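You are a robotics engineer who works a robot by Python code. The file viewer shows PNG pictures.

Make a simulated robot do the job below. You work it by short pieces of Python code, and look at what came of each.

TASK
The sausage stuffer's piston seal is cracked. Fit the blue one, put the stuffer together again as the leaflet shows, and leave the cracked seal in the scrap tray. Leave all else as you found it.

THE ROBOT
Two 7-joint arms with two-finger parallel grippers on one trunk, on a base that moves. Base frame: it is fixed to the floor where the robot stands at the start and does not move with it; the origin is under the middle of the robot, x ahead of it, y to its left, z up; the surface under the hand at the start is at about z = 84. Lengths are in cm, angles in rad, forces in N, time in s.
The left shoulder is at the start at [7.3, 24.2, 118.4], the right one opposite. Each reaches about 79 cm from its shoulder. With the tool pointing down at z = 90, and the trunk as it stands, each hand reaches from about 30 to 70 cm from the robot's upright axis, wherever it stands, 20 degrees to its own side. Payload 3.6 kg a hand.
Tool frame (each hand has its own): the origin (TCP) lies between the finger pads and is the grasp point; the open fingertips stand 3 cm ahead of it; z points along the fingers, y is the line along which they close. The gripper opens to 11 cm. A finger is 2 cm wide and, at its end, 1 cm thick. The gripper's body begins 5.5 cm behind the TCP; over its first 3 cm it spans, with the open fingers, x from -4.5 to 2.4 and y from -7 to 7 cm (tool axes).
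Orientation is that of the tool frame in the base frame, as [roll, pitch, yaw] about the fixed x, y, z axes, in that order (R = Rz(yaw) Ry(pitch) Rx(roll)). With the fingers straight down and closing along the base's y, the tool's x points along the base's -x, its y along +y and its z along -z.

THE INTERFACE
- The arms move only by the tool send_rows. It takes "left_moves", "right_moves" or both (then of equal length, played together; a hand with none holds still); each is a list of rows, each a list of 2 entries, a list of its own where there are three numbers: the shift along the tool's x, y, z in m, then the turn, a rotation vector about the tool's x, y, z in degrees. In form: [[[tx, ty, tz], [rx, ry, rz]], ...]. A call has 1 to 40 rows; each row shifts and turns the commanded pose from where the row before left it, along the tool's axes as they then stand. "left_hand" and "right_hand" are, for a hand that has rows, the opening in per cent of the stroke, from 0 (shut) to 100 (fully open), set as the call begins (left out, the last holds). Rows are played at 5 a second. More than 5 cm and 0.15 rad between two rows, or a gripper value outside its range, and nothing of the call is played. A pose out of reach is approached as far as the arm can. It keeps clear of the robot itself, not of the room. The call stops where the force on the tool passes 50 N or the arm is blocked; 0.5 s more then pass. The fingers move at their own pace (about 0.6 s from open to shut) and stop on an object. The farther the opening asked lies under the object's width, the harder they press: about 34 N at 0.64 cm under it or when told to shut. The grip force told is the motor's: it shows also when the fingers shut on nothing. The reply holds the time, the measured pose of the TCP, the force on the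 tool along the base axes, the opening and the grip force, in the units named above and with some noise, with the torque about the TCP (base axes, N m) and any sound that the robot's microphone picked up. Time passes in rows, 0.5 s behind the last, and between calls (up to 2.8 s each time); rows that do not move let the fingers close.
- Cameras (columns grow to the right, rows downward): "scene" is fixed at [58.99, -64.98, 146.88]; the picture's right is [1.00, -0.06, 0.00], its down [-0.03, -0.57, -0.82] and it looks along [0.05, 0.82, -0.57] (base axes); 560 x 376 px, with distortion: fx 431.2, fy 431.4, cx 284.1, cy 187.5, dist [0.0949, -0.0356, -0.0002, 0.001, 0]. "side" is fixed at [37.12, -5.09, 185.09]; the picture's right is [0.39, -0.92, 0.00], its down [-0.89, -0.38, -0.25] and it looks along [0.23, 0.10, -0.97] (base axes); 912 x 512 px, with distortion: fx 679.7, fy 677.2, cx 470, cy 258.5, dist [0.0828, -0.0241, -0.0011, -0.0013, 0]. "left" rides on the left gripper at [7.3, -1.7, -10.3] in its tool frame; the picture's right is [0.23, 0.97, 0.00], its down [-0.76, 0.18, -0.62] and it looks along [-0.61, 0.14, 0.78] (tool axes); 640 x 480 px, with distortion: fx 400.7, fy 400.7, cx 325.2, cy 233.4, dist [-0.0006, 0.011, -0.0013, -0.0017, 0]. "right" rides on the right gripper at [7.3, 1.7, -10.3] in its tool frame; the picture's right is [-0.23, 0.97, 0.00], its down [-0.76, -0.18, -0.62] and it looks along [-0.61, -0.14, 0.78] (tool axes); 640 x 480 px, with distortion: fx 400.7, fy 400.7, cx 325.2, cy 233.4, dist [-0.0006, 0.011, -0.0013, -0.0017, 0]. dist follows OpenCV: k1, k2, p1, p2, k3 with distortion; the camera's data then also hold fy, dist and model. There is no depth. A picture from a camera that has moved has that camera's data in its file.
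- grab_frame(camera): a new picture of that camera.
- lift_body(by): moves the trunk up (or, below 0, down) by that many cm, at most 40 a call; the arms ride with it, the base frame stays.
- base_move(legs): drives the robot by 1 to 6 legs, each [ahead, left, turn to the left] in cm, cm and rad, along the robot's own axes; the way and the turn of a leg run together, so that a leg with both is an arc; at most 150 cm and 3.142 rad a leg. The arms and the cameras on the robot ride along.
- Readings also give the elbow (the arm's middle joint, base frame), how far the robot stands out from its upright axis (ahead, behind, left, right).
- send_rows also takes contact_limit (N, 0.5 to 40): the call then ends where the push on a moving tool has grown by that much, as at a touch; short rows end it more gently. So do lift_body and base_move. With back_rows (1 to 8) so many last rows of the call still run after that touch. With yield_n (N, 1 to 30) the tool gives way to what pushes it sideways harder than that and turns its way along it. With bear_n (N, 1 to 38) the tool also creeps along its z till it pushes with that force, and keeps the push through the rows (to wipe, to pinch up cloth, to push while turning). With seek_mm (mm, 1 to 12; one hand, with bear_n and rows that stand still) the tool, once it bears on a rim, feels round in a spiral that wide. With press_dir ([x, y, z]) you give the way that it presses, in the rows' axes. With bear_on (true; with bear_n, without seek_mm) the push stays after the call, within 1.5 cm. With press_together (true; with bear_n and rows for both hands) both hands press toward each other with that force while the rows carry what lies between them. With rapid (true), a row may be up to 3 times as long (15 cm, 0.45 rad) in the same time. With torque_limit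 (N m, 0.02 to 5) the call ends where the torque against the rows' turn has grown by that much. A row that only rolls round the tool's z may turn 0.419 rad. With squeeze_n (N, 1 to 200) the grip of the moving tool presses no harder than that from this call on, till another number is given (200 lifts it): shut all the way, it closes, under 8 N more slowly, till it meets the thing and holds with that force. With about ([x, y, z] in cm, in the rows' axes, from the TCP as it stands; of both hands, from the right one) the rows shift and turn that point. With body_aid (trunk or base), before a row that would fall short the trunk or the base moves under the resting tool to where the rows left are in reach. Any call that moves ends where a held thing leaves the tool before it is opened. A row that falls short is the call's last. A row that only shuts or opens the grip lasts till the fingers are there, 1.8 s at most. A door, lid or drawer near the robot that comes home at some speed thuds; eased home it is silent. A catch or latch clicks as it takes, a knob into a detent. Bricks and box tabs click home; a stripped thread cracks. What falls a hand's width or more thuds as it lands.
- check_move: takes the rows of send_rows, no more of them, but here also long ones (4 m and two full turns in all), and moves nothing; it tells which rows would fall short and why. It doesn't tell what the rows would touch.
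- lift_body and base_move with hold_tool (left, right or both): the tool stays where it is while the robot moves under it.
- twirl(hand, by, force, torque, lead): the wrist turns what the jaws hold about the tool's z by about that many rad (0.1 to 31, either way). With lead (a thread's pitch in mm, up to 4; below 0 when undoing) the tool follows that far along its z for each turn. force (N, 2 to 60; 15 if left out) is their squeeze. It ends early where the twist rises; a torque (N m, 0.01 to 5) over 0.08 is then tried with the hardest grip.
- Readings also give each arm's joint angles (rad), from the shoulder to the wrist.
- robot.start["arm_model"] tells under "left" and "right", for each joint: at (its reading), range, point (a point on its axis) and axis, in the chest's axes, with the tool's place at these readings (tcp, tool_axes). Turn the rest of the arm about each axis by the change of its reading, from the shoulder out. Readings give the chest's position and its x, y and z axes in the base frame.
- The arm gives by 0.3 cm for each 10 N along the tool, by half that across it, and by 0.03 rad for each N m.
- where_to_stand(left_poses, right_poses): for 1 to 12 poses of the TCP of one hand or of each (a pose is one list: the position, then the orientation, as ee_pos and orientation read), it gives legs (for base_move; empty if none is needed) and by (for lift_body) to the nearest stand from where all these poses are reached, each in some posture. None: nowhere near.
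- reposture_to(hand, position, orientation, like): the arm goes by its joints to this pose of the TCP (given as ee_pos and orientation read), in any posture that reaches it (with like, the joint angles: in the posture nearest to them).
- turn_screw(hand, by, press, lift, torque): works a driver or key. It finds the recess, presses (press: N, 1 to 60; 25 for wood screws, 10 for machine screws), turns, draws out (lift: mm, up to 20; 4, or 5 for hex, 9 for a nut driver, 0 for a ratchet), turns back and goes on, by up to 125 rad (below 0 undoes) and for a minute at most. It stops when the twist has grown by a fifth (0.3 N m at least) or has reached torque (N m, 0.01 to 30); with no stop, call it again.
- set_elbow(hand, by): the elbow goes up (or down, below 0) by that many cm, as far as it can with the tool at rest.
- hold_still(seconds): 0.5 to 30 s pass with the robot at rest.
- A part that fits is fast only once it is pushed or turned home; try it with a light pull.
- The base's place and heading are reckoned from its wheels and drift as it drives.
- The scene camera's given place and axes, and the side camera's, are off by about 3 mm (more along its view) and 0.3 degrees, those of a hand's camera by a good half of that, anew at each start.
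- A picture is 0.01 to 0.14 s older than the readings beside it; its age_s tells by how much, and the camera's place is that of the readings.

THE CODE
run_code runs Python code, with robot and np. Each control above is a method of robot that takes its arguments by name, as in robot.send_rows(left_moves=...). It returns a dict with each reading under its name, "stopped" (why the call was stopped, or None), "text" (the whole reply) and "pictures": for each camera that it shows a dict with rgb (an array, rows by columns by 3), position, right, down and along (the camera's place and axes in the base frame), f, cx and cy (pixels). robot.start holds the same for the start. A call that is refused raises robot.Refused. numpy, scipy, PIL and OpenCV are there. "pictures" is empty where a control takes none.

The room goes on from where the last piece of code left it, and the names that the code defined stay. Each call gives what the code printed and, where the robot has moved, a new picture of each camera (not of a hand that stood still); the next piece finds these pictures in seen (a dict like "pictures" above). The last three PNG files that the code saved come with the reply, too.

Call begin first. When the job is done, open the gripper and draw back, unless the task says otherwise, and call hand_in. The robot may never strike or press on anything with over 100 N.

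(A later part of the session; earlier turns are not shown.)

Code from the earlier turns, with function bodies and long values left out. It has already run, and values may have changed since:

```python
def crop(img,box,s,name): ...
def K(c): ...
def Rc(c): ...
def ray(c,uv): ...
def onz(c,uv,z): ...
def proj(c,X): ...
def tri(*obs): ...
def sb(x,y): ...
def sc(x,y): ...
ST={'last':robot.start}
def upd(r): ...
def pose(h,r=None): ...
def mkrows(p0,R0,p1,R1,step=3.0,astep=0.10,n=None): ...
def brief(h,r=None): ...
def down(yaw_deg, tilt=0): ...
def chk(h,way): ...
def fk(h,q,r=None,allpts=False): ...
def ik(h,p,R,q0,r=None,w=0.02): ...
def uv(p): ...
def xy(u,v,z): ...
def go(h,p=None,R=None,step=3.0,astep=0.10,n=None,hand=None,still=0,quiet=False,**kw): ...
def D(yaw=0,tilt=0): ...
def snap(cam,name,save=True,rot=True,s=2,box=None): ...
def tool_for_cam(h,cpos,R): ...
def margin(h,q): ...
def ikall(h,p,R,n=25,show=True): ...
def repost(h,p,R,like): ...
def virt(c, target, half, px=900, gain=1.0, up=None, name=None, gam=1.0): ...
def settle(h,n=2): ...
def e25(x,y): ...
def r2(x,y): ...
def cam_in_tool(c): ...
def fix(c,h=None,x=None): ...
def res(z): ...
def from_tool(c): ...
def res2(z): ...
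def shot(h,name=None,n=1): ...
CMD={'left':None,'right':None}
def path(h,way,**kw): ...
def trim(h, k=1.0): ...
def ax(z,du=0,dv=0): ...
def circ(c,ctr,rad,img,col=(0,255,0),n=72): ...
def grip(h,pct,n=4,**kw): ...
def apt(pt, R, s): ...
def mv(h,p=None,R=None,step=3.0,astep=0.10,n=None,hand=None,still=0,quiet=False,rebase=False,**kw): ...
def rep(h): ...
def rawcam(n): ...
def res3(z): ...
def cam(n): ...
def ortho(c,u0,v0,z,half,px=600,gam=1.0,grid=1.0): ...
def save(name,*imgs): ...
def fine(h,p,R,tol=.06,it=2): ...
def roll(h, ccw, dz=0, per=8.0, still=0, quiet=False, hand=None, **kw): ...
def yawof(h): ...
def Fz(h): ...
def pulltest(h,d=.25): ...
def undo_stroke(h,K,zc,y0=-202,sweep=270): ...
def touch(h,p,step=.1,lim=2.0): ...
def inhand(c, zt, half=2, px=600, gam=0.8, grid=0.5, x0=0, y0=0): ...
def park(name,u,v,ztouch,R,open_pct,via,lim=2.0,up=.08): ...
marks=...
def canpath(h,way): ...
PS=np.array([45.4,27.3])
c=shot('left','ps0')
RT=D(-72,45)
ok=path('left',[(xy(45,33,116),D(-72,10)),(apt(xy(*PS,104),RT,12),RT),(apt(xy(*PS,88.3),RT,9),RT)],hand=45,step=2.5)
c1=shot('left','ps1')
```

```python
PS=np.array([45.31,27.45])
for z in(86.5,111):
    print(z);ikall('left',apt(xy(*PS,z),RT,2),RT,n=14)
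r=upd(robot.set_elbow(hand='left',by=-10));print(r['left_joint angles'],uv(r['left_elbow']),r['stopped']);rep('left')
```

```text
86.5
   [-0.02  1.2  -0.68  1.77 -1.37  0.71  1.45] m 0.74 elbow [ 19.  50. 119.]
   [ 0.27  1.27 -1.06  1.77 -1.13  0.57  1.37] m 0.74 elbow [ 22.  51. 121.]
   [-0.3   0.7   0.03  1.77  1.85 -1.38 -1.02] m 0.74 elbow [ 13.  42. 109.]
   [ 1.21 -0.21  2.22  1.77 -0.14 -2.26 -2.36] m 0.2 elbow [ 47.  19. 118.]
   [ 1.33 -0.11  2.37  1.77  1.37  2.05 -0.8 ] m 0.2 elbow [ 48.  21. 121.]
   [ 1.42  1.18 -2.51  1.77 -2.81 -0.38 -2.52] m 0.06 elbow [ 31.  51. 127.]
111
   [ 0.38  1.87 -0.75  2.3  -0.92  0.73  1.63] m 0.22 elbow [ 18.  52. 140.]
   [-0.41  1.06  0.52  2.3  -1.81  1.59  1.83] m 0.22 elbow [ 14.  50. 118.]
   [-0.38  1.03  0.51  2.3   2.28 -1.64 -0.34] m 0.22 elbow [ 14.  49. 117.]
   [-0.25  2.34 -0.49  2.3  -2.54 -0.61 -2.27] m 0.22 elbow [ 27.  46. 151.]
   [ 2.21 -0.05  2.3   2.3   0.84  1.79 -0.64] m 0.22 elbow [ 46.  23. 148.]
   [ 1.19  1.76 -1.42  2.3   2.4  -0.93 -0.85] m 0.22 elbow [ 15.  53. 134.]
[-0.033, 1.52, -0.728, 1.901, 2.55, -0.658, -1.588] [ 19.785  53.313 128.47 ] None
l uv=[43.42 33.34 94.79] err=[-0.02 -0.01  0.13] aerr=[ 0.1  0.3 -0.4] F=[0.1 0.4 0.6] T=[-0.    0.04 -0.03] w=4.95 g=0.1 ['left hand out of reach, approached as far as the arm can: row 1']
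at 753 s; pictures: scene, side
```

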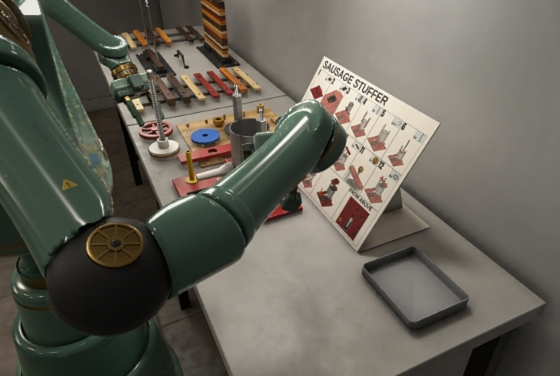

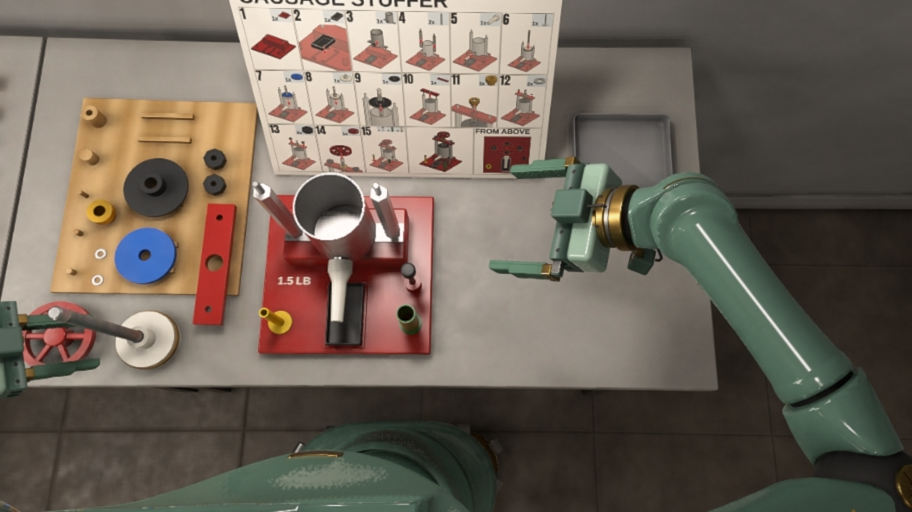

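```python
r=upd(robot.set_elbow(hand='left',by=-10));print(r['left_joint angles'],uv(r['left_elbow']),r['stopped']);rep('left')
CMD['left']=None
G=xy(*PS,88.15)
if canpath('left',[(apt(G,RT,2),RT),(apt(xy(*PS,112),RT,2),RT)]):
    fine('left',apt(G,RT,6),RT,tol=.08)
    r=mv('left',apt(G,RT,3),step=.7,contact_limit=2.5)
    if not r['stopped']:
        fine('left',apt(G,RT,3),RT,tol=.07)
        r=mv('left',apt(G,RT,2),step=.3,contact_limit=2.5)
        grip('left',0,n=6,squeeze_n=25);c=shot('left','plateg');print(uv(c['tool'][0]+RT.apply([0,0,2])))
        r=mv('left',CMD['left'][0]+[0,0,.8],step=.1,contact_limit=10,still=2)
        c=shot('left');rep('left');save('v1',marks(cam('plateg'),range(84,92),xy(*PS,87),6,px=600,at=PS),marks(c,range(84,92),xy(*PS,87),6,px=600,at=PS))
print(ST['last']['left_joint angles'])
```

```text
[-0.545, 1.103, 0.122, 1.904, 2.14, -1.129, -1.115] [ 12.672  49.837 118.92 ] None
l uv=[43.47 33.49 94.73] err=[0.03 0.13 0.07] aerr=[ 0.2  0.2 -0.1] F=[-0.6 -0.5  0. ] T=[-0.01  0.   -0.02] w=4.95 g=0.1 
l uv=[44.08 31.35 92.5 ] err=[ 0.08 -0.14  0.11] aerr=[-0.1 -0.1  0.3] F=[-0.   0.2  0.8] T=[-0.01  0.02  0.01] w=4.95 g=0.1 
l uv=[44.75 29.22 90.32] err=[ 0.09 -0.25  0.05] aerr=[-0.  -0.1  0.1] F=[-0.1 -0.9 -0.3] T=[-0.05  0.01  0.01] w=4.95 g=0.1 
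l uv=[44.7  29.47 90.47] err=[0.05 0.   0.2 ] aerr=[ 0.   0.2 -0.2] F=[0.2 0.4 0.3] T=[-0.01 -0.02  0.  ] w=4.95 g=0.0 
l uv=[44.88 28.7  89.63] err=[ 0.01 -0.1   0.07] aerr=[-0.1  0.2  0. ] F=[ 0.3 -0.3 -0.2] T=[-0.    0.04  0.02] w=4.95 g=0.1 
l uv=[44.88 28.74 89.66] err=[ 0.01 -0.05  0.1 ] aerr=[-0.   0.1 -0. ] F=[-1.   0.5  1.5] T=[ 0.01 -0.01 -0.04] w=2.74 g=20.2 
[45.295 27.52  88.163]
l uv=[44.92 28.78 90.3 ] err=[ 0.05 -0.02 -0.06] aerr=[0.  0.2 0.1] F=[ 0.1 -0.7  0. ] T=[ 0.02 -0.01  0.01] w=2.74 g=20.6 
l uv=[44.92 28.77 90.29] err=[ 0.05 -0.03 -0.07] aerr=[0.  0.2 0.1] F=[-0.9  0.2 -0.4] T=[ 0.01  0.02 -0.03] w=2.74 g=20.6 
[-0.307, 0.977, -0.147, 1.855, 1.946, -1.084, -1.047]
at 769 s; pictures: scene, left, side, v1.png
```

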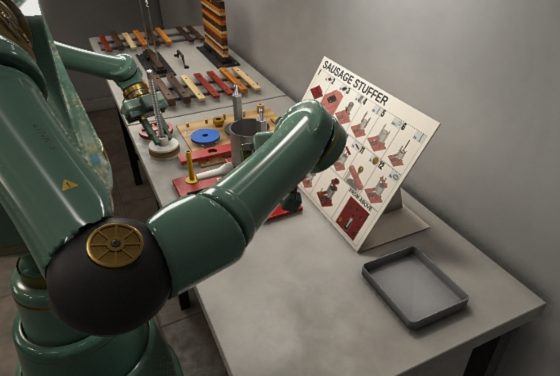

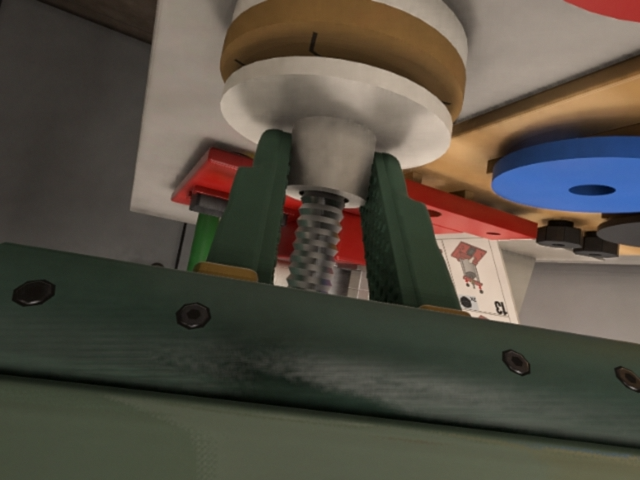

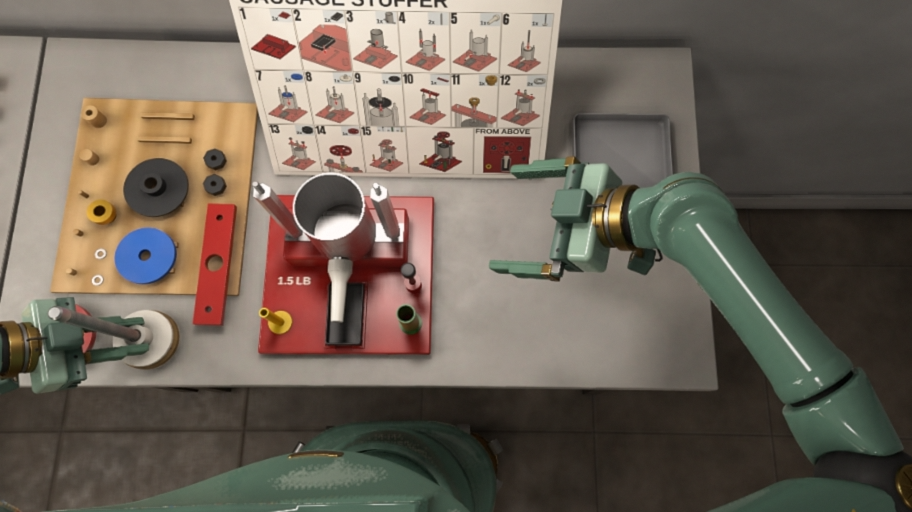

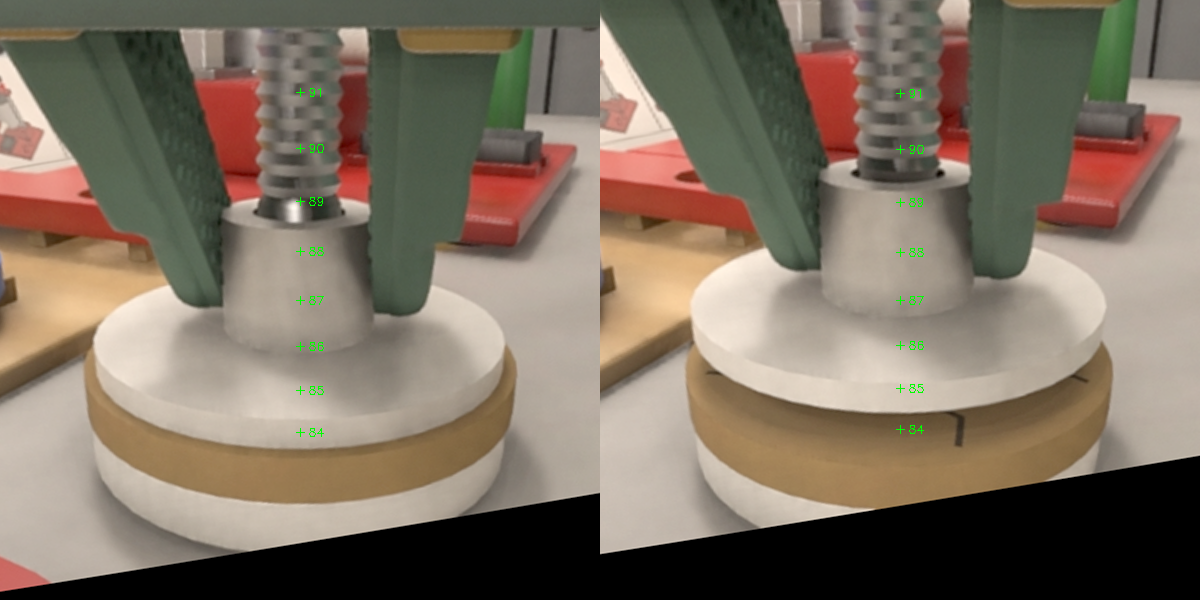

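```python
for z in(94,100,106,112):
    r=mv('left',apt(xy(*PS,z),RT,2),step=.4,contact_limit=3,still=1)
    if r['stopped'] or Fz('left')<-3: break
c=shot('left','plateh');save('v1',marks(c,range(105,114),xy(*PS,109),6,px=600,at=PS))
RQ=D(-20,45);PB=np.array([78.6,28.6])
print(canpath('left',[(apt(xy(*PS,114),RT,2),RT),(apt(xy(62,34,114),RT,2),RT),(apt(xy(74,30,108),RQ,2),RQ),(apt(xy(*PB,98),RQ,2),RQ),(apt(xy(*PB,87.3),RQ,2),RQ)]))
save('v2',ortho(cam('rodh'),75,28.5,85.6,9,700))
```

```text
l uv=[44.93 28.8  95.29] err=[ 0.05  0.   -0.12] aerr=[0.  0.2 0.1] F=[ 0.4 -0.2 -1.6] T=[ 0.01 -0.05  0.  ] w=2.74 g=20.4 
l uv=[ 44.84  28.87 101.29] err=[-0.04  0.07 -0.12] aerr=[0.  0.2 0.1] F=[ 0.2  0.4 -1.5] T=[0.01 0.02 0.  ] w=2.74 g=20.8 
l uv=[ 44.92  28.78 107.22] err=[ 0.05 -0.02 -0.19] aerr=[0.1 0.2 0.1] F=[ 0.1 -0.5 -1.1] T=[0.04 0.   0.01] w=2.74 g=20.1 
l uv=[ 44.99  28.76 113.31] err=[ 0.11 -0.03 -0.1 ] aerr=[-0.1  0.2 -0. ] F=[ 0.4  0.  -0.9] T=[0.01 0.05 0.  ] w=2.74 g=19.5 
True
at 783 s; pictures: scene, left, side, v1.png, v2.png
```

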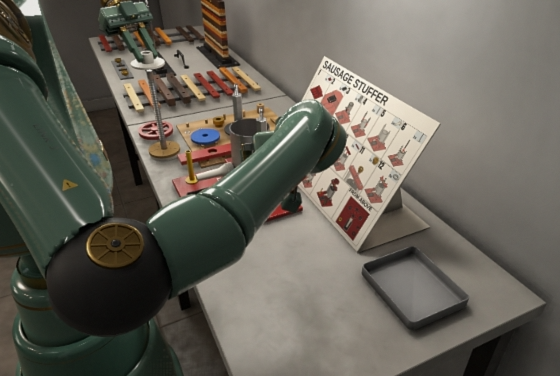

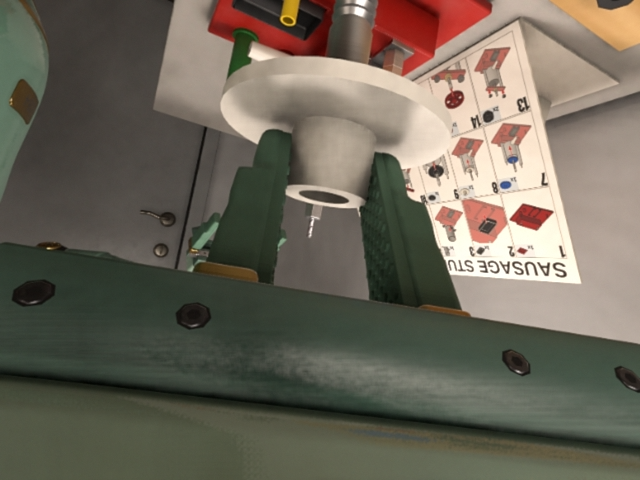

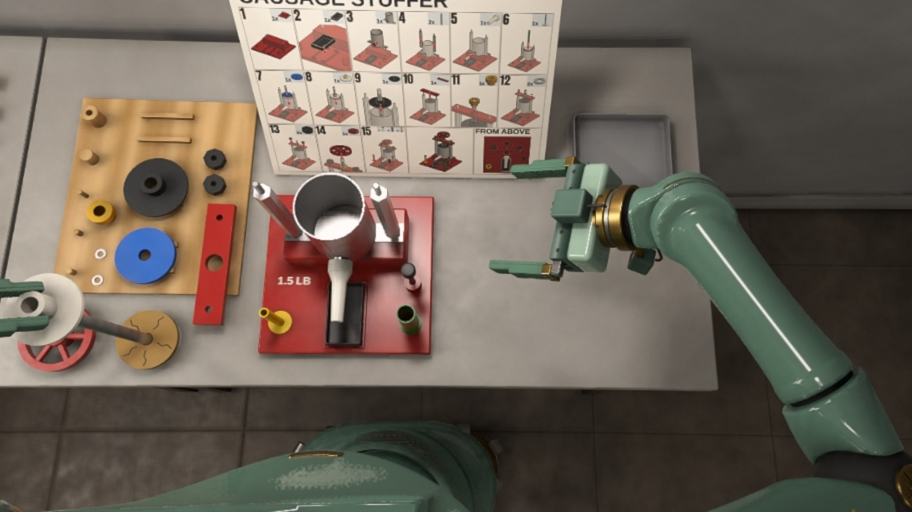

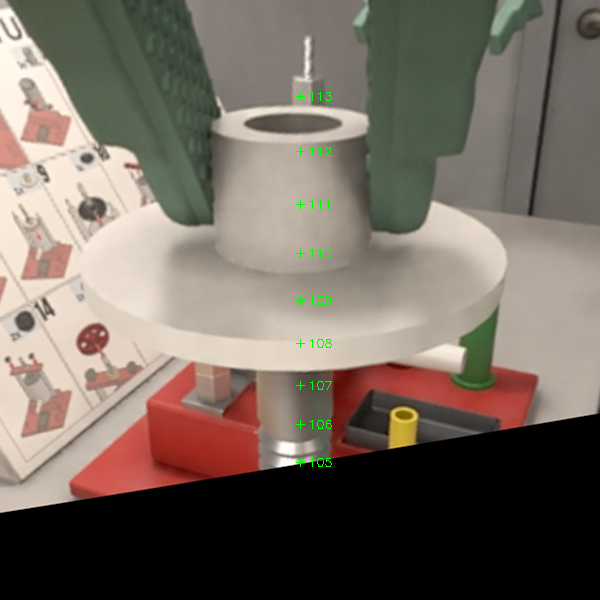

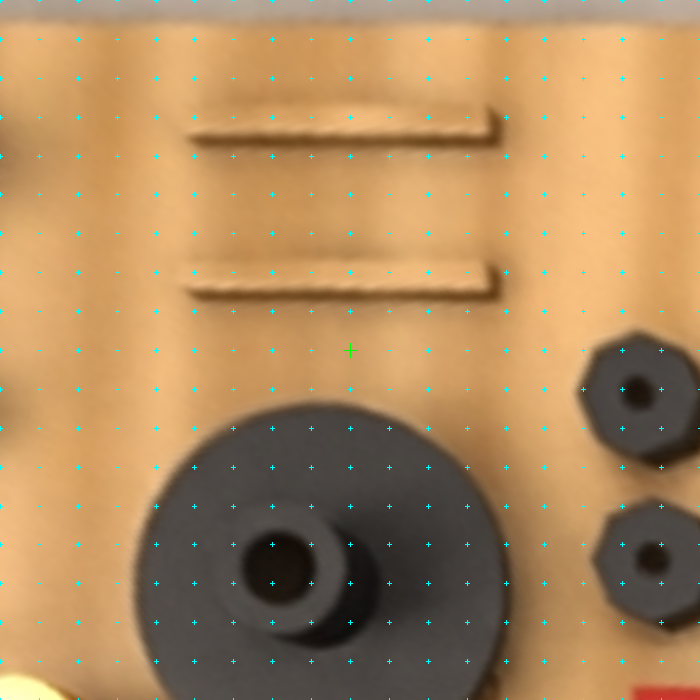

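```python
PB=np.array([78.7,28.8]);RQ=D(-25,45)
pp=uv(apt(xy(*PB,87.8),RQ,2))
ok=park('plate',pp[0],pp[1],pp[2],RQ,40,[(apt(xy(*PS,114),RT,2),RT),(apt(xy(62,34,114),RT,2),RT),(apt(xy(74,30,108),RQ,2),RQ)],up=.03)
print(ST['last']['left_joint angles'],uv(ST['last']['left_elbow']))
```

```text
l uv=[ 74.95  30.   103.33] err=[-2.47  0.6  11.62] aerr=[ 0.1 -0.2  0.1] F=[-0.6  0.2 -1.1] T=[0.02 0.   0.  ] w=2.74 g=19.7 ['left hand out of reach, approached as far as the arm can: row 1 (row 1: joint 1, 2 at its end (1 is at the shoulder); short by 1.8 cm and 0.0 rad)']
Traceback (most recent call last):
  File "code63", line 4, in <module>
    ok=park('plate',pp[0],pp[1],pp[2],RQ,40,[(apt(xy(*PS,114),RT,2),RT),(apt(xy(62,34,114),RT,2),RT),(apt(xy(74,30,108),RQ,2),RQ)],up=.03)
  File "code43", line 5, in park
    fine('left',xy(u,v,ztouch+1),R,tol=.1)
    ~~~~^^^^^^^^^^^^^^^^^^^^^^^^^^^^^^^^^^
  File "code28", line 7, in fine
    mv(h,p,R,n=1,still=1)
    ~~^^^^^^^^^^^^^^^^^^^
  File "code25", line 11, in mv
    r=upd(robot.send_rows(**a,**kw))
          ~~~~~~~~~~~~~~~^^^^^^^^^^
Refused: row 1 steps farther than a row can; nothing moved
at 792 s; pictures: scene, left, side
```

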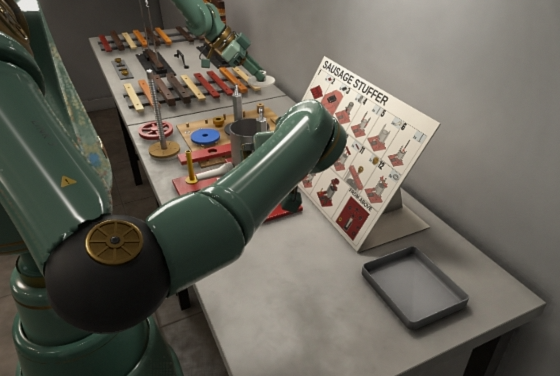

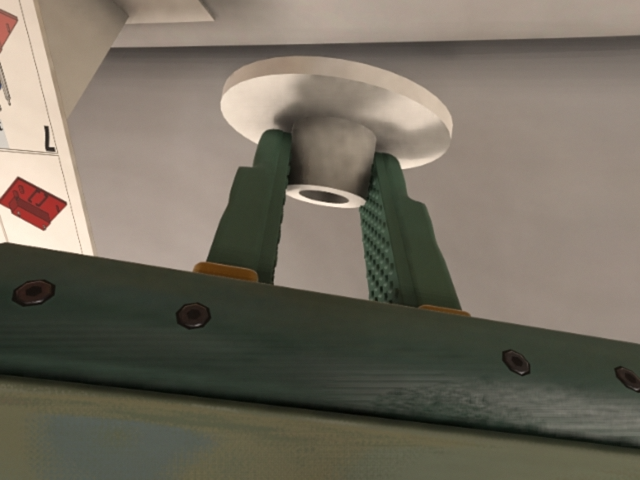

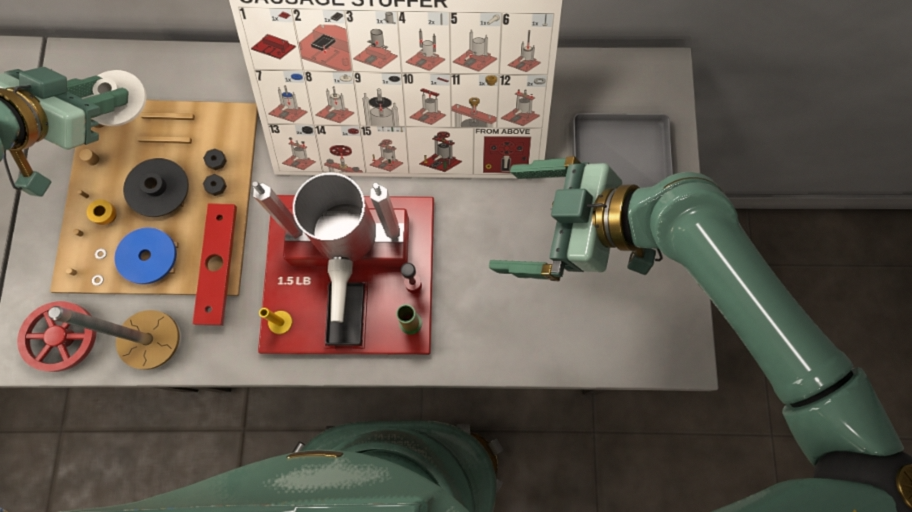

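```python
r=upd(robot.hold_still(seconds=.5));print(r['text'])
class Short(Exception): pass
_mv=mv
def mv(h,*a,**k):
    r=_mv(h,*a,**k)
    if 'out of reach' in r['text']:
        CMD[h]=None;rep(h);raise Short(r['text'][-400:])
    return r
CMD['left']=None
```

```text
t: 792.8
left_ee_pos: [57.23, 56.71, 103.06]
left_orientation: [3.138, 0.785, 3.103]
left_contact_force: [0.7, 0.0, -1.2]
left_mean force: [0.32, -0.32, -0.29]
left_wrist_torque: [-0.04, 0.0, 0.01]
left_gripper_width: 2.74
left_finger_force: 20.5
left_joint angles: [-1.18, 2.559, 0.314, 1.461, 1.655, 0.195, 0.391]
left_elbow: [25.6, 53.28, 138.88]
right_ee_pos: [62.25, -1.05, 109.91]
right_orientation: [3.14, 0.961, -1.38]
right_contact_force: [0.3, 0.4, 0.6]
right_mean force: [0.04, -0.3, -0.04]
right_wrist_torque: [-0.03, -0.01, -0.02]
right_gripper_width: 11.0
right_finger_force: 0.0
right_joint angles: [0.461, 1.176, -0.564, 1.953, 2.272, -1.124, -0.716]
right_elbow: [47.23, -38.89, 120.96]
trunk travel left (down, up): [-43.5, 32.8]
robot x, y, heading: [15.09, 3.57, 0.426]
stands out: [63.7, 32.5, 47.7, 59.9]
chest position: [16.83, 4.72, 132.49]
chest axes: [[0.9096, 0.4122, -0.0522], [-0.4128, 0.9108, 0.0], [0.0476, 0.0215, 0.9986]]
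at 793 s; pictures: scene, side
```

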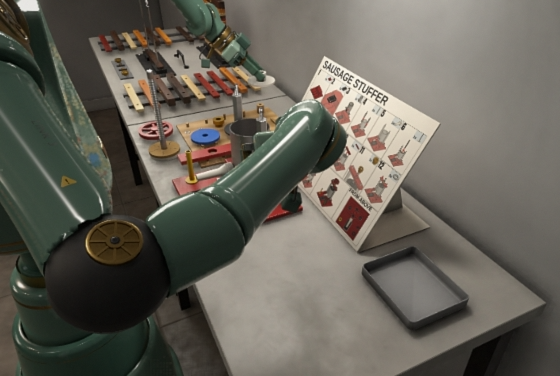

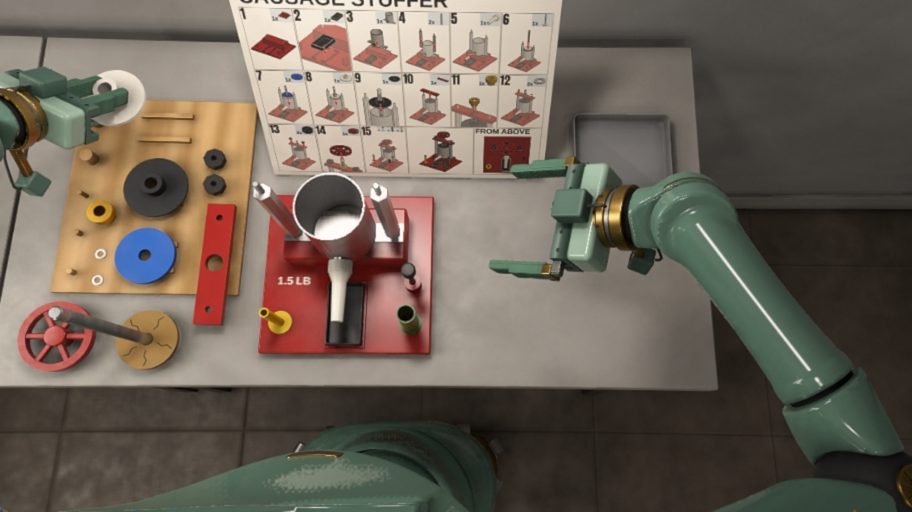

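```python
p,R=pose('left');CMD['left']=(p,R)
mv('left',p+[0,0,1.5],n=1,still=1)
ok=path('left',[(xy(72,32,118),RQ),(xy(68,35,130),RQ)])
print(ST['last']['left_joint angles'])
ikall('left',xy(68,35,130),RQ,n=14)
print();ikall('left',apt(xy(*PB,87.8),RQ,2),RQ,n=10);
```

```text
l uv=[ 74.65  30.02 104.61] err=[-0.13  0.05  0.05] aerr=[0. 0. 0.] F=[-0.8 -0.4  0.3] T=[ 0.01 -0.02  0.  ] w=2.74 g=19.9 
l uv=[ 68.13  34.91 129.99] err=[ 0.13 -0.09 -0.01] aerr=[ 0.1 -0.   0.1] F=[0.5 1.  0.1] T=[0. 0. 0.] w=2.74 g=19.7 
[-0.276, 2.562, -0.063, 1.745, 0.024, 0.49, 2.009]
   [ 1.37  1.18 -0.86  1.74  1.94 -1.5   0.5 ] m 0.77 elbow [ 32.  50. 130.]
   [-0.29  2.33  0.16  1.74 -0.69  0.55  2.55] m 0.24 elbow [ 28.  45. 151.]
   [ 2.38 -0.28  2.14  1.74  1.21  1.59  0.84] m 0.12 elbow [ 42.  16. 152.]
   [1.01 0.41 0.21 1.74 2.63 2.82 1.58] m 0.04 elbow [ 43.  36. 118.]
   [-0.28  2.56 -0.07  1.74 -2.85 -0.49 -0.9 ] m 0.01 elbow [ 30.  40. 155.]
   [ 1.77 -0.39  1.38  1.74  1.24  2.47  0.57] m 0.01 elbow [ 49.  13. 137.]

   [ 0.77  0.55 -0.82  0.91  1.44 -0.65 -0.36] m 0.87 elbow [ 38.  37. 112.]
   [ 1.26  0.61 -2.03  0.91 -0.48  0.16  2.04] m 0.53 elbow [ 43.  38. 121.]
   [ 0.79  0.57 -0.89  0.91 -1.98  0.62  2.47] m 0.53 elbow [ 38.  37. 113.]
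   [ 1.25 -0.18  2.    0.91  2.25  1.12  0.97] m 0.22 elbow [ 47.  20. 119.]
at 796 s; pictures: scene, left, side
```

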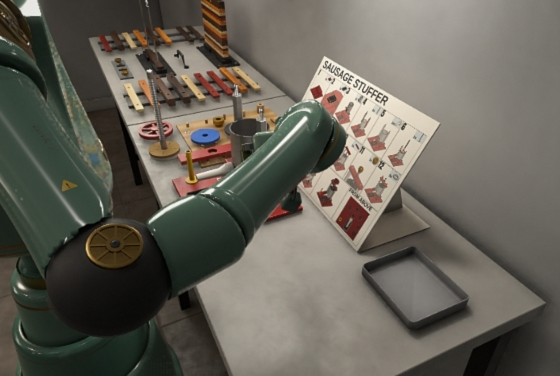

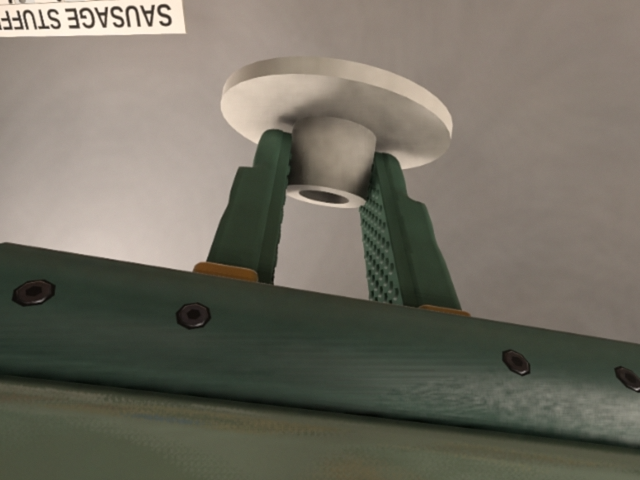

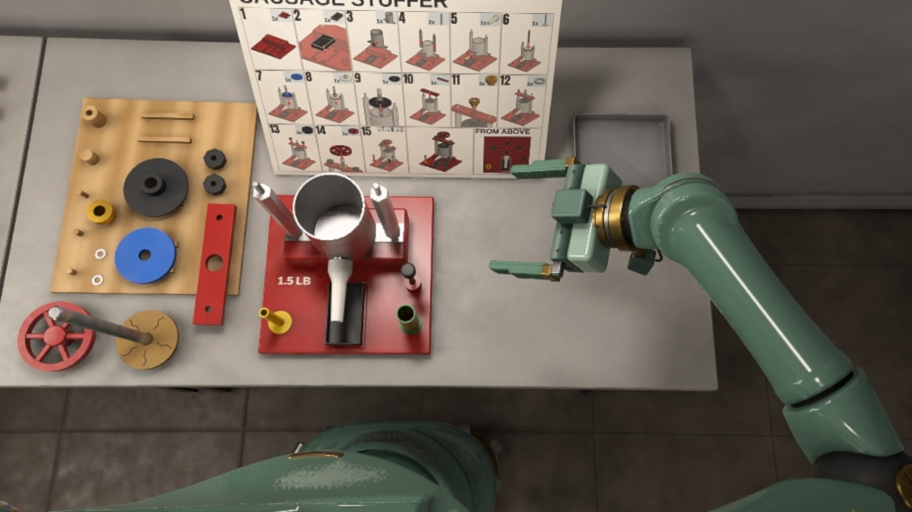

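```python
q0=np.array(ST['last']['left_joint angles']);q1,e=ik('left',xy(64,35,130),RQ,[1.3,1.1,-0.8,1.8,1.9,-1.5,0.5]);print(q1,e)
tr=np.array([uv(fk('left',q0+(q1-q0)*t)[0]) for t in np.linspace(0,1,11)]);print(tr.round(0))
if tr[:,0].max()<78 and tr[:,2].min()>120 and tr[:,1].max()<60 and tr[:,1].min()>15:
    repost('left',xy(64,35,130),RQ,q1);CMD['left']=None
```

```text
[ 1.278  1.296 -0.774  1.899  1.978 -1.491  0.544] 5.604410898732007e-06
[[ 68.  35. 130.]
 [ 68.  41. 136.]
 [ 67.  47. 139.]
 [ 65.  52. 141.]
 [ 64.  56. 140.]
 [ 63.  58. 137.]
 [ 63.  57. 134.]
 [ 63.  54. 131.]
 [ 64.  49. 129.]
 [ 65.  42. 129.]
 [ 64.  35. 130.]]
ik [ 1.28  1.3  -0.77  1.9   1.98 -1.49  0.54] 0.0
Traceback (most recent call last):
  File "code66", line 5, in <module>
    repost('left',xy(64,35,130),RQ,q1);CMD['left']=None
    ~~~~~~^^^^^^^^^^^^^^^^^^^^^^^^^^^^
  File "code10", line 4, in repost
    r=upd(robot.reposture_to(hand=h,position=list(map(float,p)),orientation=R.as_euler('xyz').tolist(),like=q.tolist()));brief(h);print(r[h+'_joint angles'],uv(r[h+'_elbow']),r['chest position']);return r
          ~~~~~~~~~~~~~~~~~~^^^^^^^^^^^^^^^^^^^^^^^^^^^^^^^^^^^^^^^^^^^^^^^^^^^^^^^^^^^^^^^^^^^^^^^^^^^^^^^^^^^^^^^^^^^
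Refused: it found no way there; nothing moved
at 796 s; pictures: scene, side
```

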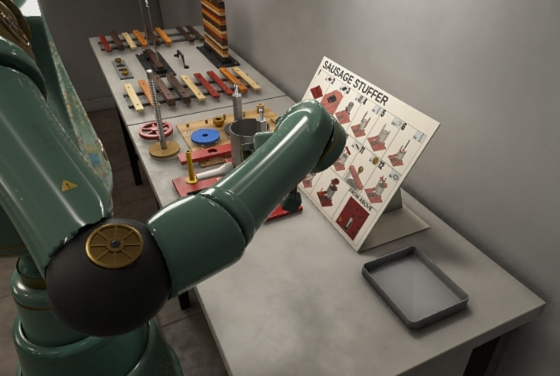

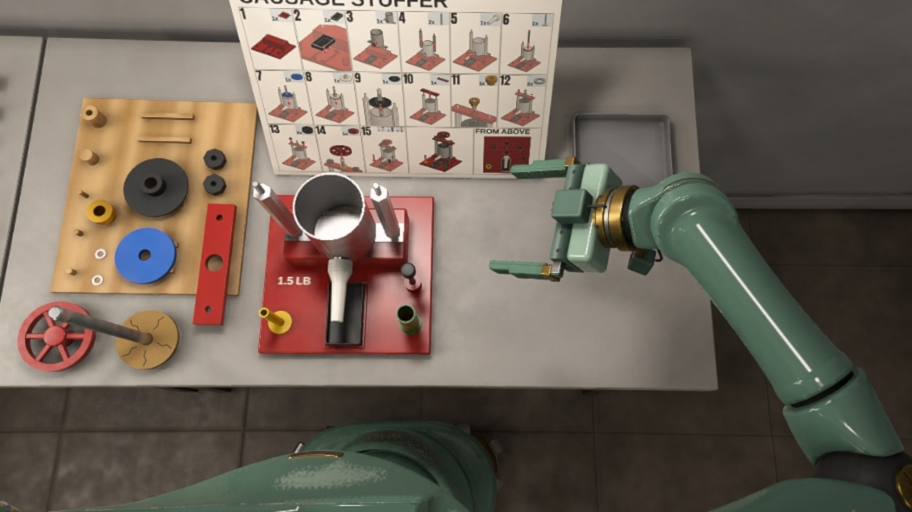

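```python
tgt=xy(56,48,132)
q1,e=ik('left',tgt,RQ,[1.0,1.3,-0.5,2.0,1.9,-1.5,0.5]);print(q1,e)
tr=np.array([uv(fk('left',q0+(q1-q0)*t)[0]) for t in np.linspace(0,1,11)]);print(tr.round(0))
if tr[:,0].max()<78 and tr[:,2].min()>120 and tr[:,1].max()<66 and tr[:,1].min()>15:
    repost('left',tgt,RQ,q1);CMD['left']=None
```

```text
[ 1.109  1.715 -0.688  1.767  2.384 -1.393  0.038] 4.2196467330073965e-05
[[ 68.  35. 130.]
 [ 69.  40. 136.]
 [ 68.  46. 141.]
 [ 66.  52. 144.]
 [ 63.  57. 144.]
 [ 60.  60. 143.]
 [ 58.  62. 140.]
 [ 57.  61. 137.]
 [ 57.  58. 134.]
 [ 57.  53. 132.]
 [ 56.  48. 132.]]
ik [ 1.11  1.71 -0.69  1.77  2.38 -1.39  0.04] 0.0
Traceback (most recent call last):
  File "code67", line 6, in <module>
    repost('left',tgt,RQ,q1);CMD['left']=None
    ~~~~~~^^^^^^^^^^^^^^^^^^
  File "code10", line 4, in repost
    r=upd(robot.reposture_to(hand=h,position=list(map(float,p)),orientation=R.as_euler('xyz').tolist(),like=q.tolist()));brief(h);print(r[h+'_joint angles'],uv(r[h+'_elbow']),r['chest position']);return r
          ~~~~~~~~~~~~~~~~~~^^^^^^^^^^^^^^^^^^^^^^^^^^^^^^^^^^^^^^^^^^^^^^^^^^^^^^^^^^^^^^^^^^^^^^^^^^^^^^^^^^^^^^^^^^^
Refused: it found no way there; nothing moved
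at 796 s; pictures: scene, side
```

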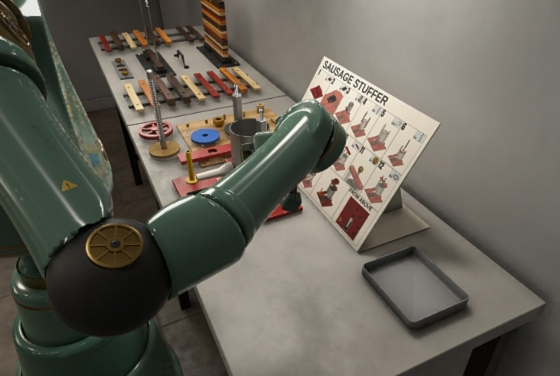

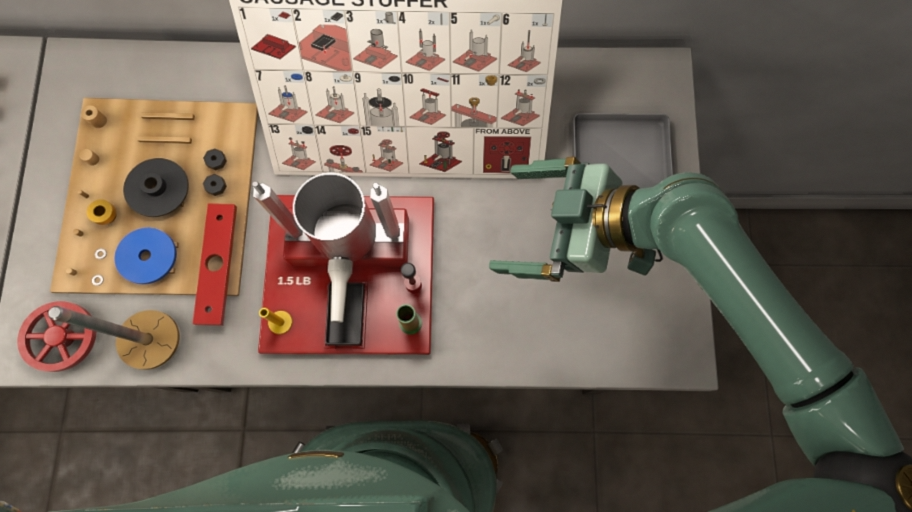

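```python
def J(h='left'): r=ST['last'];print(np.round(r[h+'_joint angles'],2),'elbow',uv(r[h+'_elbow']).round(0),'chest z',r['chest position'][2])
ok=path('left',[(xy(60,36,122),RQ),(xy(52,36,117),D(-60,45))]);J()
for k in range(2):
    r=upd(robot.set_elbow(hand='left',by=-12));J();rep('left')
    if r['left_joint angles'][1]<1.25: break
CMD['left']=None
```

```text
l uv=[ 52.11  36.12 117.05] err=[0.11 0.12 0.05] aerr=[ 0.   0.1 -0.3] F=[ 0.3 -0.4 -0.9] T=[-0.01  0.01  0.  ] w=2.74 g=19.8 
[ 0.08  2.03 -0.45  2.02 -0.52  0.79  1.44] elbow [ 20.  50. 145.] chest z 132.0
[ 1.2   1.71 -1.22  2.02 -1.22  1.12  1.85] elbow [ 17.  53. 133.] chest z 131.56
l uv=[ 52.13  35.99 117.19] err=[ 0.13 -0.01  0.19] aerr=[ 0.1  0.1 -0.3] F=[-0.1  0.9 -0.4] T=[ 0.02  0.02 -0.01] w=2.74 g=19.5 
[ 2.75  1.83 -2.54  2.02 -1.59  1.46  1.92] elbow [ 18.  52. 124.] chest z 131.44
l uv=[ 52.13  35.97 117.16] err=[ 0.13 -0.03  0.16] aerr=[ 0.   0.1 -0.3] F=[-0.   0.7 -1.2] T=[-0.   -0.01  0.01] w=2.74 g=20.3 ['left hand out of reach, approached as far as the arm can: row 1']
at 804 s; pictures: scene, left, side
```

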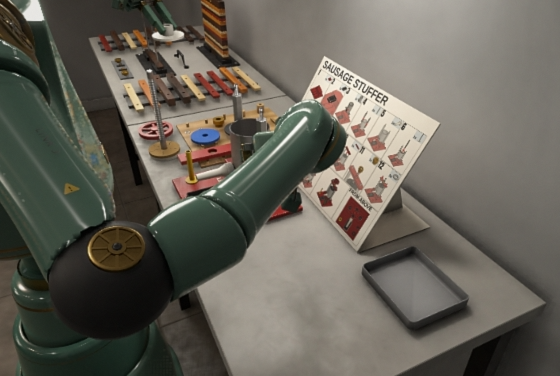

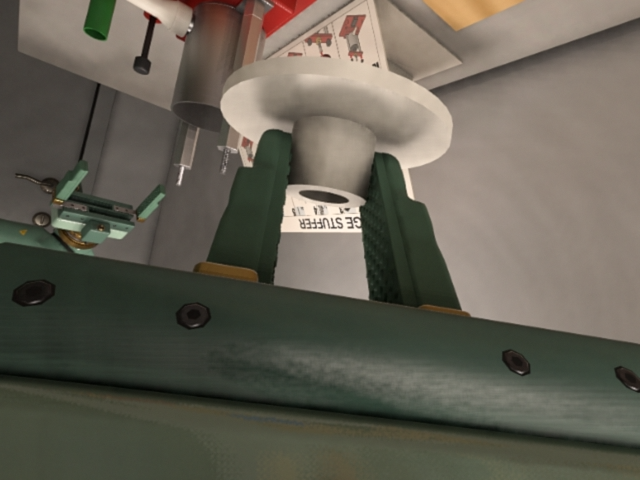

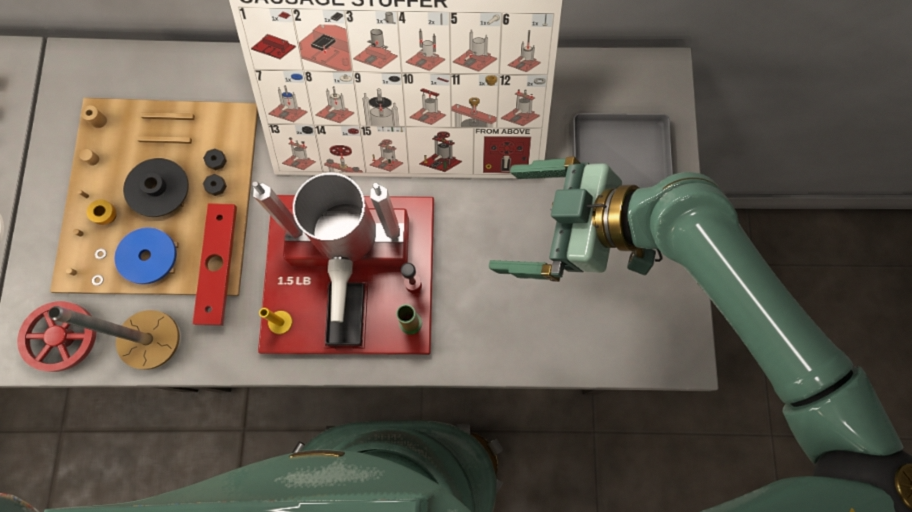

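```python
r=upd(robot.set_elbow(hand='left',by=8));J();CMD['left']=None
ok=path('left',[(xy(64,33,117),D(-40,45))]);J()
if ok and ST['last']['left_joint angles'][1]<1.4:
    ok=path('left',[(apt(xy(74,30,106),RQ,2),RQ)]);J()
    ok=park('plate',pp[0],pp[1],pp[2],RQ,40,[],up=.03);J()
```

```text
[ 1.7   1.7  -1.69  2.02 -1.31  1.18  1.87] elbow [ 17.  53. 131.] chest z 132.09
l uv=[ 64.37  33.04 117.15] err=[0.37 0.04 0.15] aerr=[ 0.  -0.2  0.3] F=[ 0.1  0.2 -0.2] T=[ 0.02 -0.04  0.  ] w=2.74 g=19.8 
[ 1.65  1.37 -1.66  1.87 -1.59  0.86  2.6 ] elbow [ 27.  52. 132.] chest z 132.43
l uv=[ 72.7   30.7  107.72] err=[-0.02  0.1   0.31] aerr=[0.2 0.2 0.3] F=[ 0.2  0.4 -0.9] T=[-0.01 -0.01  0.  ] w=2.74 g=20.2 
[ 1.03  1.02 -1.11  1.62 -2.18  0.88  3.02] elbow [ 34.  48. 123.] chest z 132.31
l uv=[77.62 29.6  91.66] err=[ 0.2   0.2  -0.05] aerr=[0.2 0.2 0.3] F=[-0.2 -0.1 -0.7] T=[ 0.01 -0.04  0.04] w=2.74 g=19.8 
l uv=[77.57 29.29 90.26] err=[ 0.15 -0.1   0.05] aerr=[-0.4 -0.1 -0.3] F=[ 0.   0.1 -0.6] T=[ 0.03 -0.01  0.03] w=2.74 g=19.6 
l uv=[77.67 29.42 89.38] err=[0.25 0.02 0.  ] aerr=[-0.4 -0.2 -0.3] F=[ 0.1 -0.4  0.3] T=[ 0.01 -0.03 -0.04] w=2.74 g=19.9 TOUCH 
plate [77.528 29.404 89.268]
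l uv=[77.55 29.47 89.18] err=[ 0.13  0.07 -0.23] aerr=[-0.5 -0.1 -0.3] F=[ 0.6  0.1 -0.3] T=[0.   0.   0.01] w=2.74 g=19.5 
l uv=[77.61 29.47 92.63] err=[ 0.19  0.08 -0.28] aerr=[-0.4 -0.2 -0.2] F=[0.3 0.2 0.6] T=[0.01 0.02 0.01] w=4.44 g=0.1 
[ 0.88  0.67 -1.07  1.03 -1.94  0.6   2.63] elbow [ 38.  40. 116.] chest z 132.37
at 824 s; pictures: scene, left, side
```

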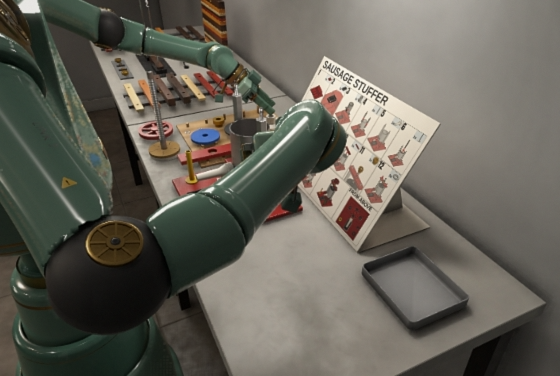

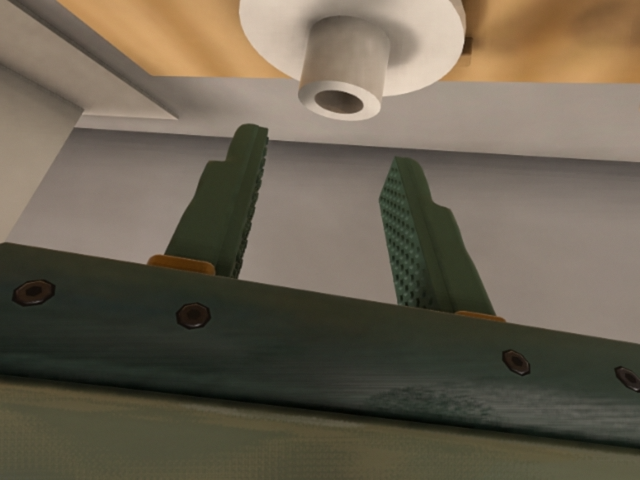

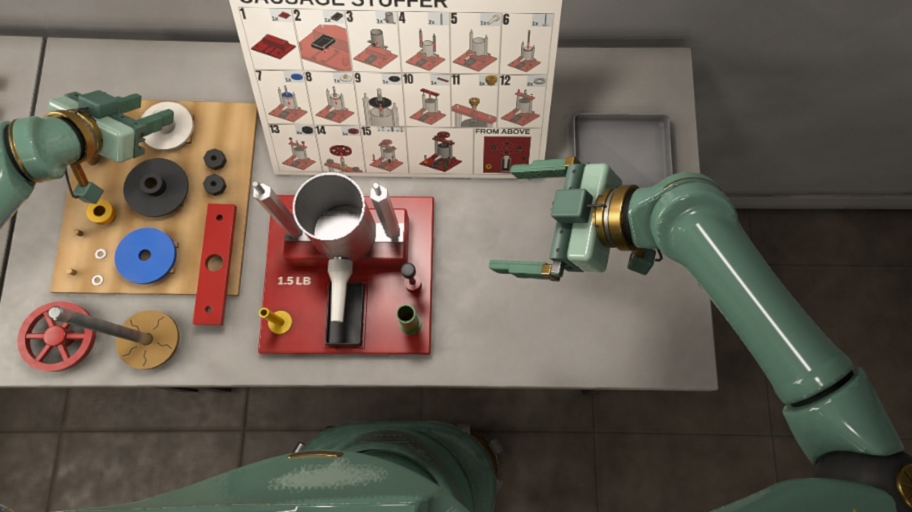

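```python
ok=path('left',[(apt(xy(74,30,104),RQ,2),D(-35,45)),(xy(64,33,116),D(-55,45))]);J()
r=upd(robot.lift_body(by=11));J();rep('right');CMD['left']=None;CMD['right']=None
p,R=pose('left');print(uv(p))
q0=np.array(r['left_joint angles']);q1,e=ik('left',xy(62,34,126),D(-60,45),[0.8,1.1,-0.7,1.9,2.0,-1.3,-0.4]);print(q1,e)
tr=np.array([uv(fk('left',q0+(q1-q0)*t)[0]) for t in np.linspace(0,1,11)]);print(tr.round(0))
if tr[:,0].max()<78 and tr[:,2].min()>118:
    repost('left',xy(62,34,126),D(-60,45),q1);CMD['left']=None
```

```text
l uv=[ 63.9   33.36 115.83] err=[-0.1   0.36 -0.17] aerr=[-0.3 -0.4  0.1] F=[ 0.5  0.9 -0.3] T=[ 0.    0.01 -0.01] w=4.44 g=0.0 
[ 1.02  1.28 -0.93  1.72 -1.55  1.19  2.07] elbow [ 28.  52. 127.] chest z 132.31
[ 0.9   1.2  -0.8   1.66 -1.64  1.27  2.05] elbow [ 28.  50. 137.] chest z 143.43
r uv=[ 56.99 -25.15 120.82] err=[-0.01 -0.15 10.82] aerr=[0.4 0.1 0.2] F=[ 0.6 -0.   0.4] T=[-0.01  0.03  0.01] w=11.0 g=0.0 
[ 64.101  33.149 126.65 ]
[ 0.769  1.205 -0.649  1.658  2.272 -1.38  -0.451] 1.4640932850647135e-05
[[ 64.  33. 127.]
 [ 66.  30. 132.]
 [ 68.  30. 137.]
 [ 70.  32. 141.]
 [ 72.  36. 143.]
 [ 74.  40. 142.]
 [ 74.  43. 138.]
 [ 74.  43. 134.]
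 [ 71.  42. 129.]
 [ 67.  38. 126.]
 [ 62.  34. 126.]]
ik [ 0.77  1.21 -0.65  1.66  2.27 -1.38 -0.45] 0.0
left p=[43.93, 55.42, 126.11] o=[-3.139, 0.783, 2.495] F=[-0.3, -0.5, -0.6] T=[0.0, 0.01, 0.0] w=4.44 g=0.0 stop=None
[0.78, 1.213, -0.665, 1.663, 2.274, -1.374, -0.452] [ 27.135  50.566 135.97 ] [15.59, 4.21, 143.41]
at 834 s; pictures: scene, right, left, side
```

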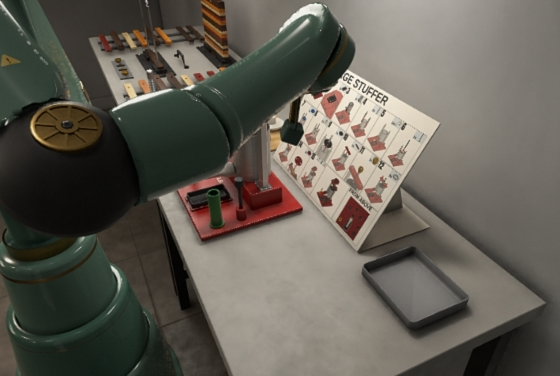

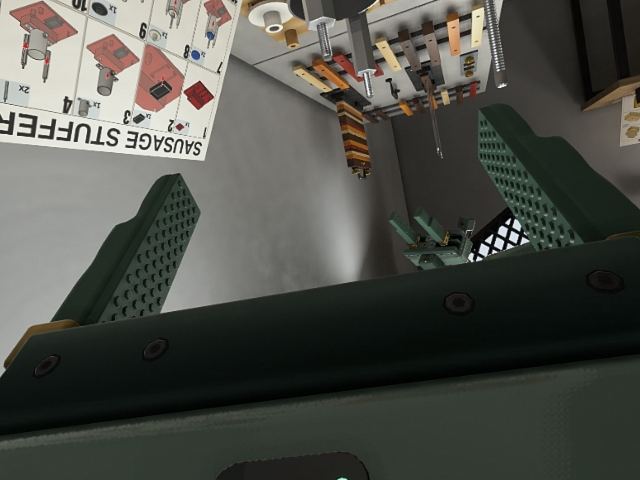

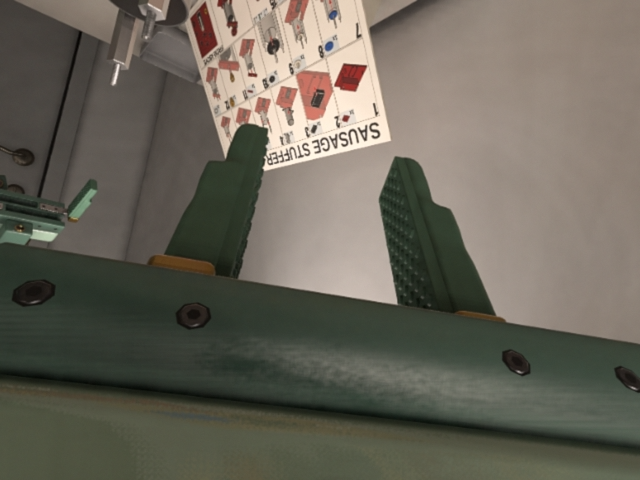

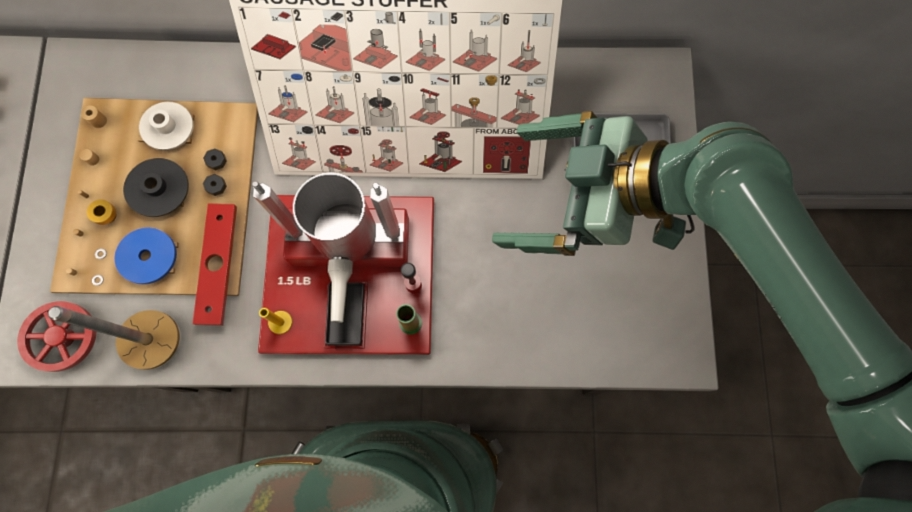

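```python
G=xy(*PS,86.52)
ok=path('left',[(xy(48,40,112),RT),(apt(xy(*PS,95),RT,12),RT),(apt(G,RT,8),RT)],hand=90,step=2.5);J()
if ok:
    fine('left',apt(G,RT,5),RT,tol=.08)
    r=mv('left',apt(G,RT,2.7),step=.5,contact_limit=2.5)
    if not r['stopped']:
        fine('left',apt(G,RT,2.0),RT,tol=.06,it=3)
        c=shot('left','seal0');print(uv(c['tool'][0]+RT.apply([0,0,2])))
        v=virt(c,xy(*PS,86.5),6.5,px=1100,gam=.7)
        for z,col in((83.97,(255,0,0)),(85.02,(0,255,0)),(85.85,(0,255,255))): circ(v,xy(*PS,z),4.2,v['rgb'],col,n=60)
        save('v1',v['rgb'])
```

```text
l uv=[43.45 32.79 92.07] err=[-0.11 -0.04 -0.11] aerr=[-0.2 -0.3  0. ] F=[-0.2 -1.3  0.2] T=[0.02 0.05 0.  ] w=9.94 g=0.1 
[ 0.06  1.06 -0.83  1.4   2.42 -0.81 -1.69] elbow [ 19.  48. 127.] chest z 143.41
l uv=[44.35 30.84 89.88] err=[ 0.13  0.03 -0.18] aerr=[0.  0.4 0.2] F=[0.3 0.2 0.7] T=[-0.01  0.01 -0.01] w=9.94 g=0.0 
l uv=[44.82 29.29 88.38] err=[ 0.1   0.02 -0.05] aerr=[-0.1  0.5 -0. ] F=[ 0.2  0.2 -1. ] T=[ 0.01 -0.    0.01] w=9.94 g=0.0 
l uv=[44.89 28.82 87.91] err=[ 0.02  0.03 -0.02] aerr=[ 0.   0.  -0.2] F=[-0.2  0.1 -0.3] T=[-0.03  0.    0.03] w=9.94 g=0.0 
[45.323 27.53  86.471]
at 847 s; pictures: scene, left, side, v1.png
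```

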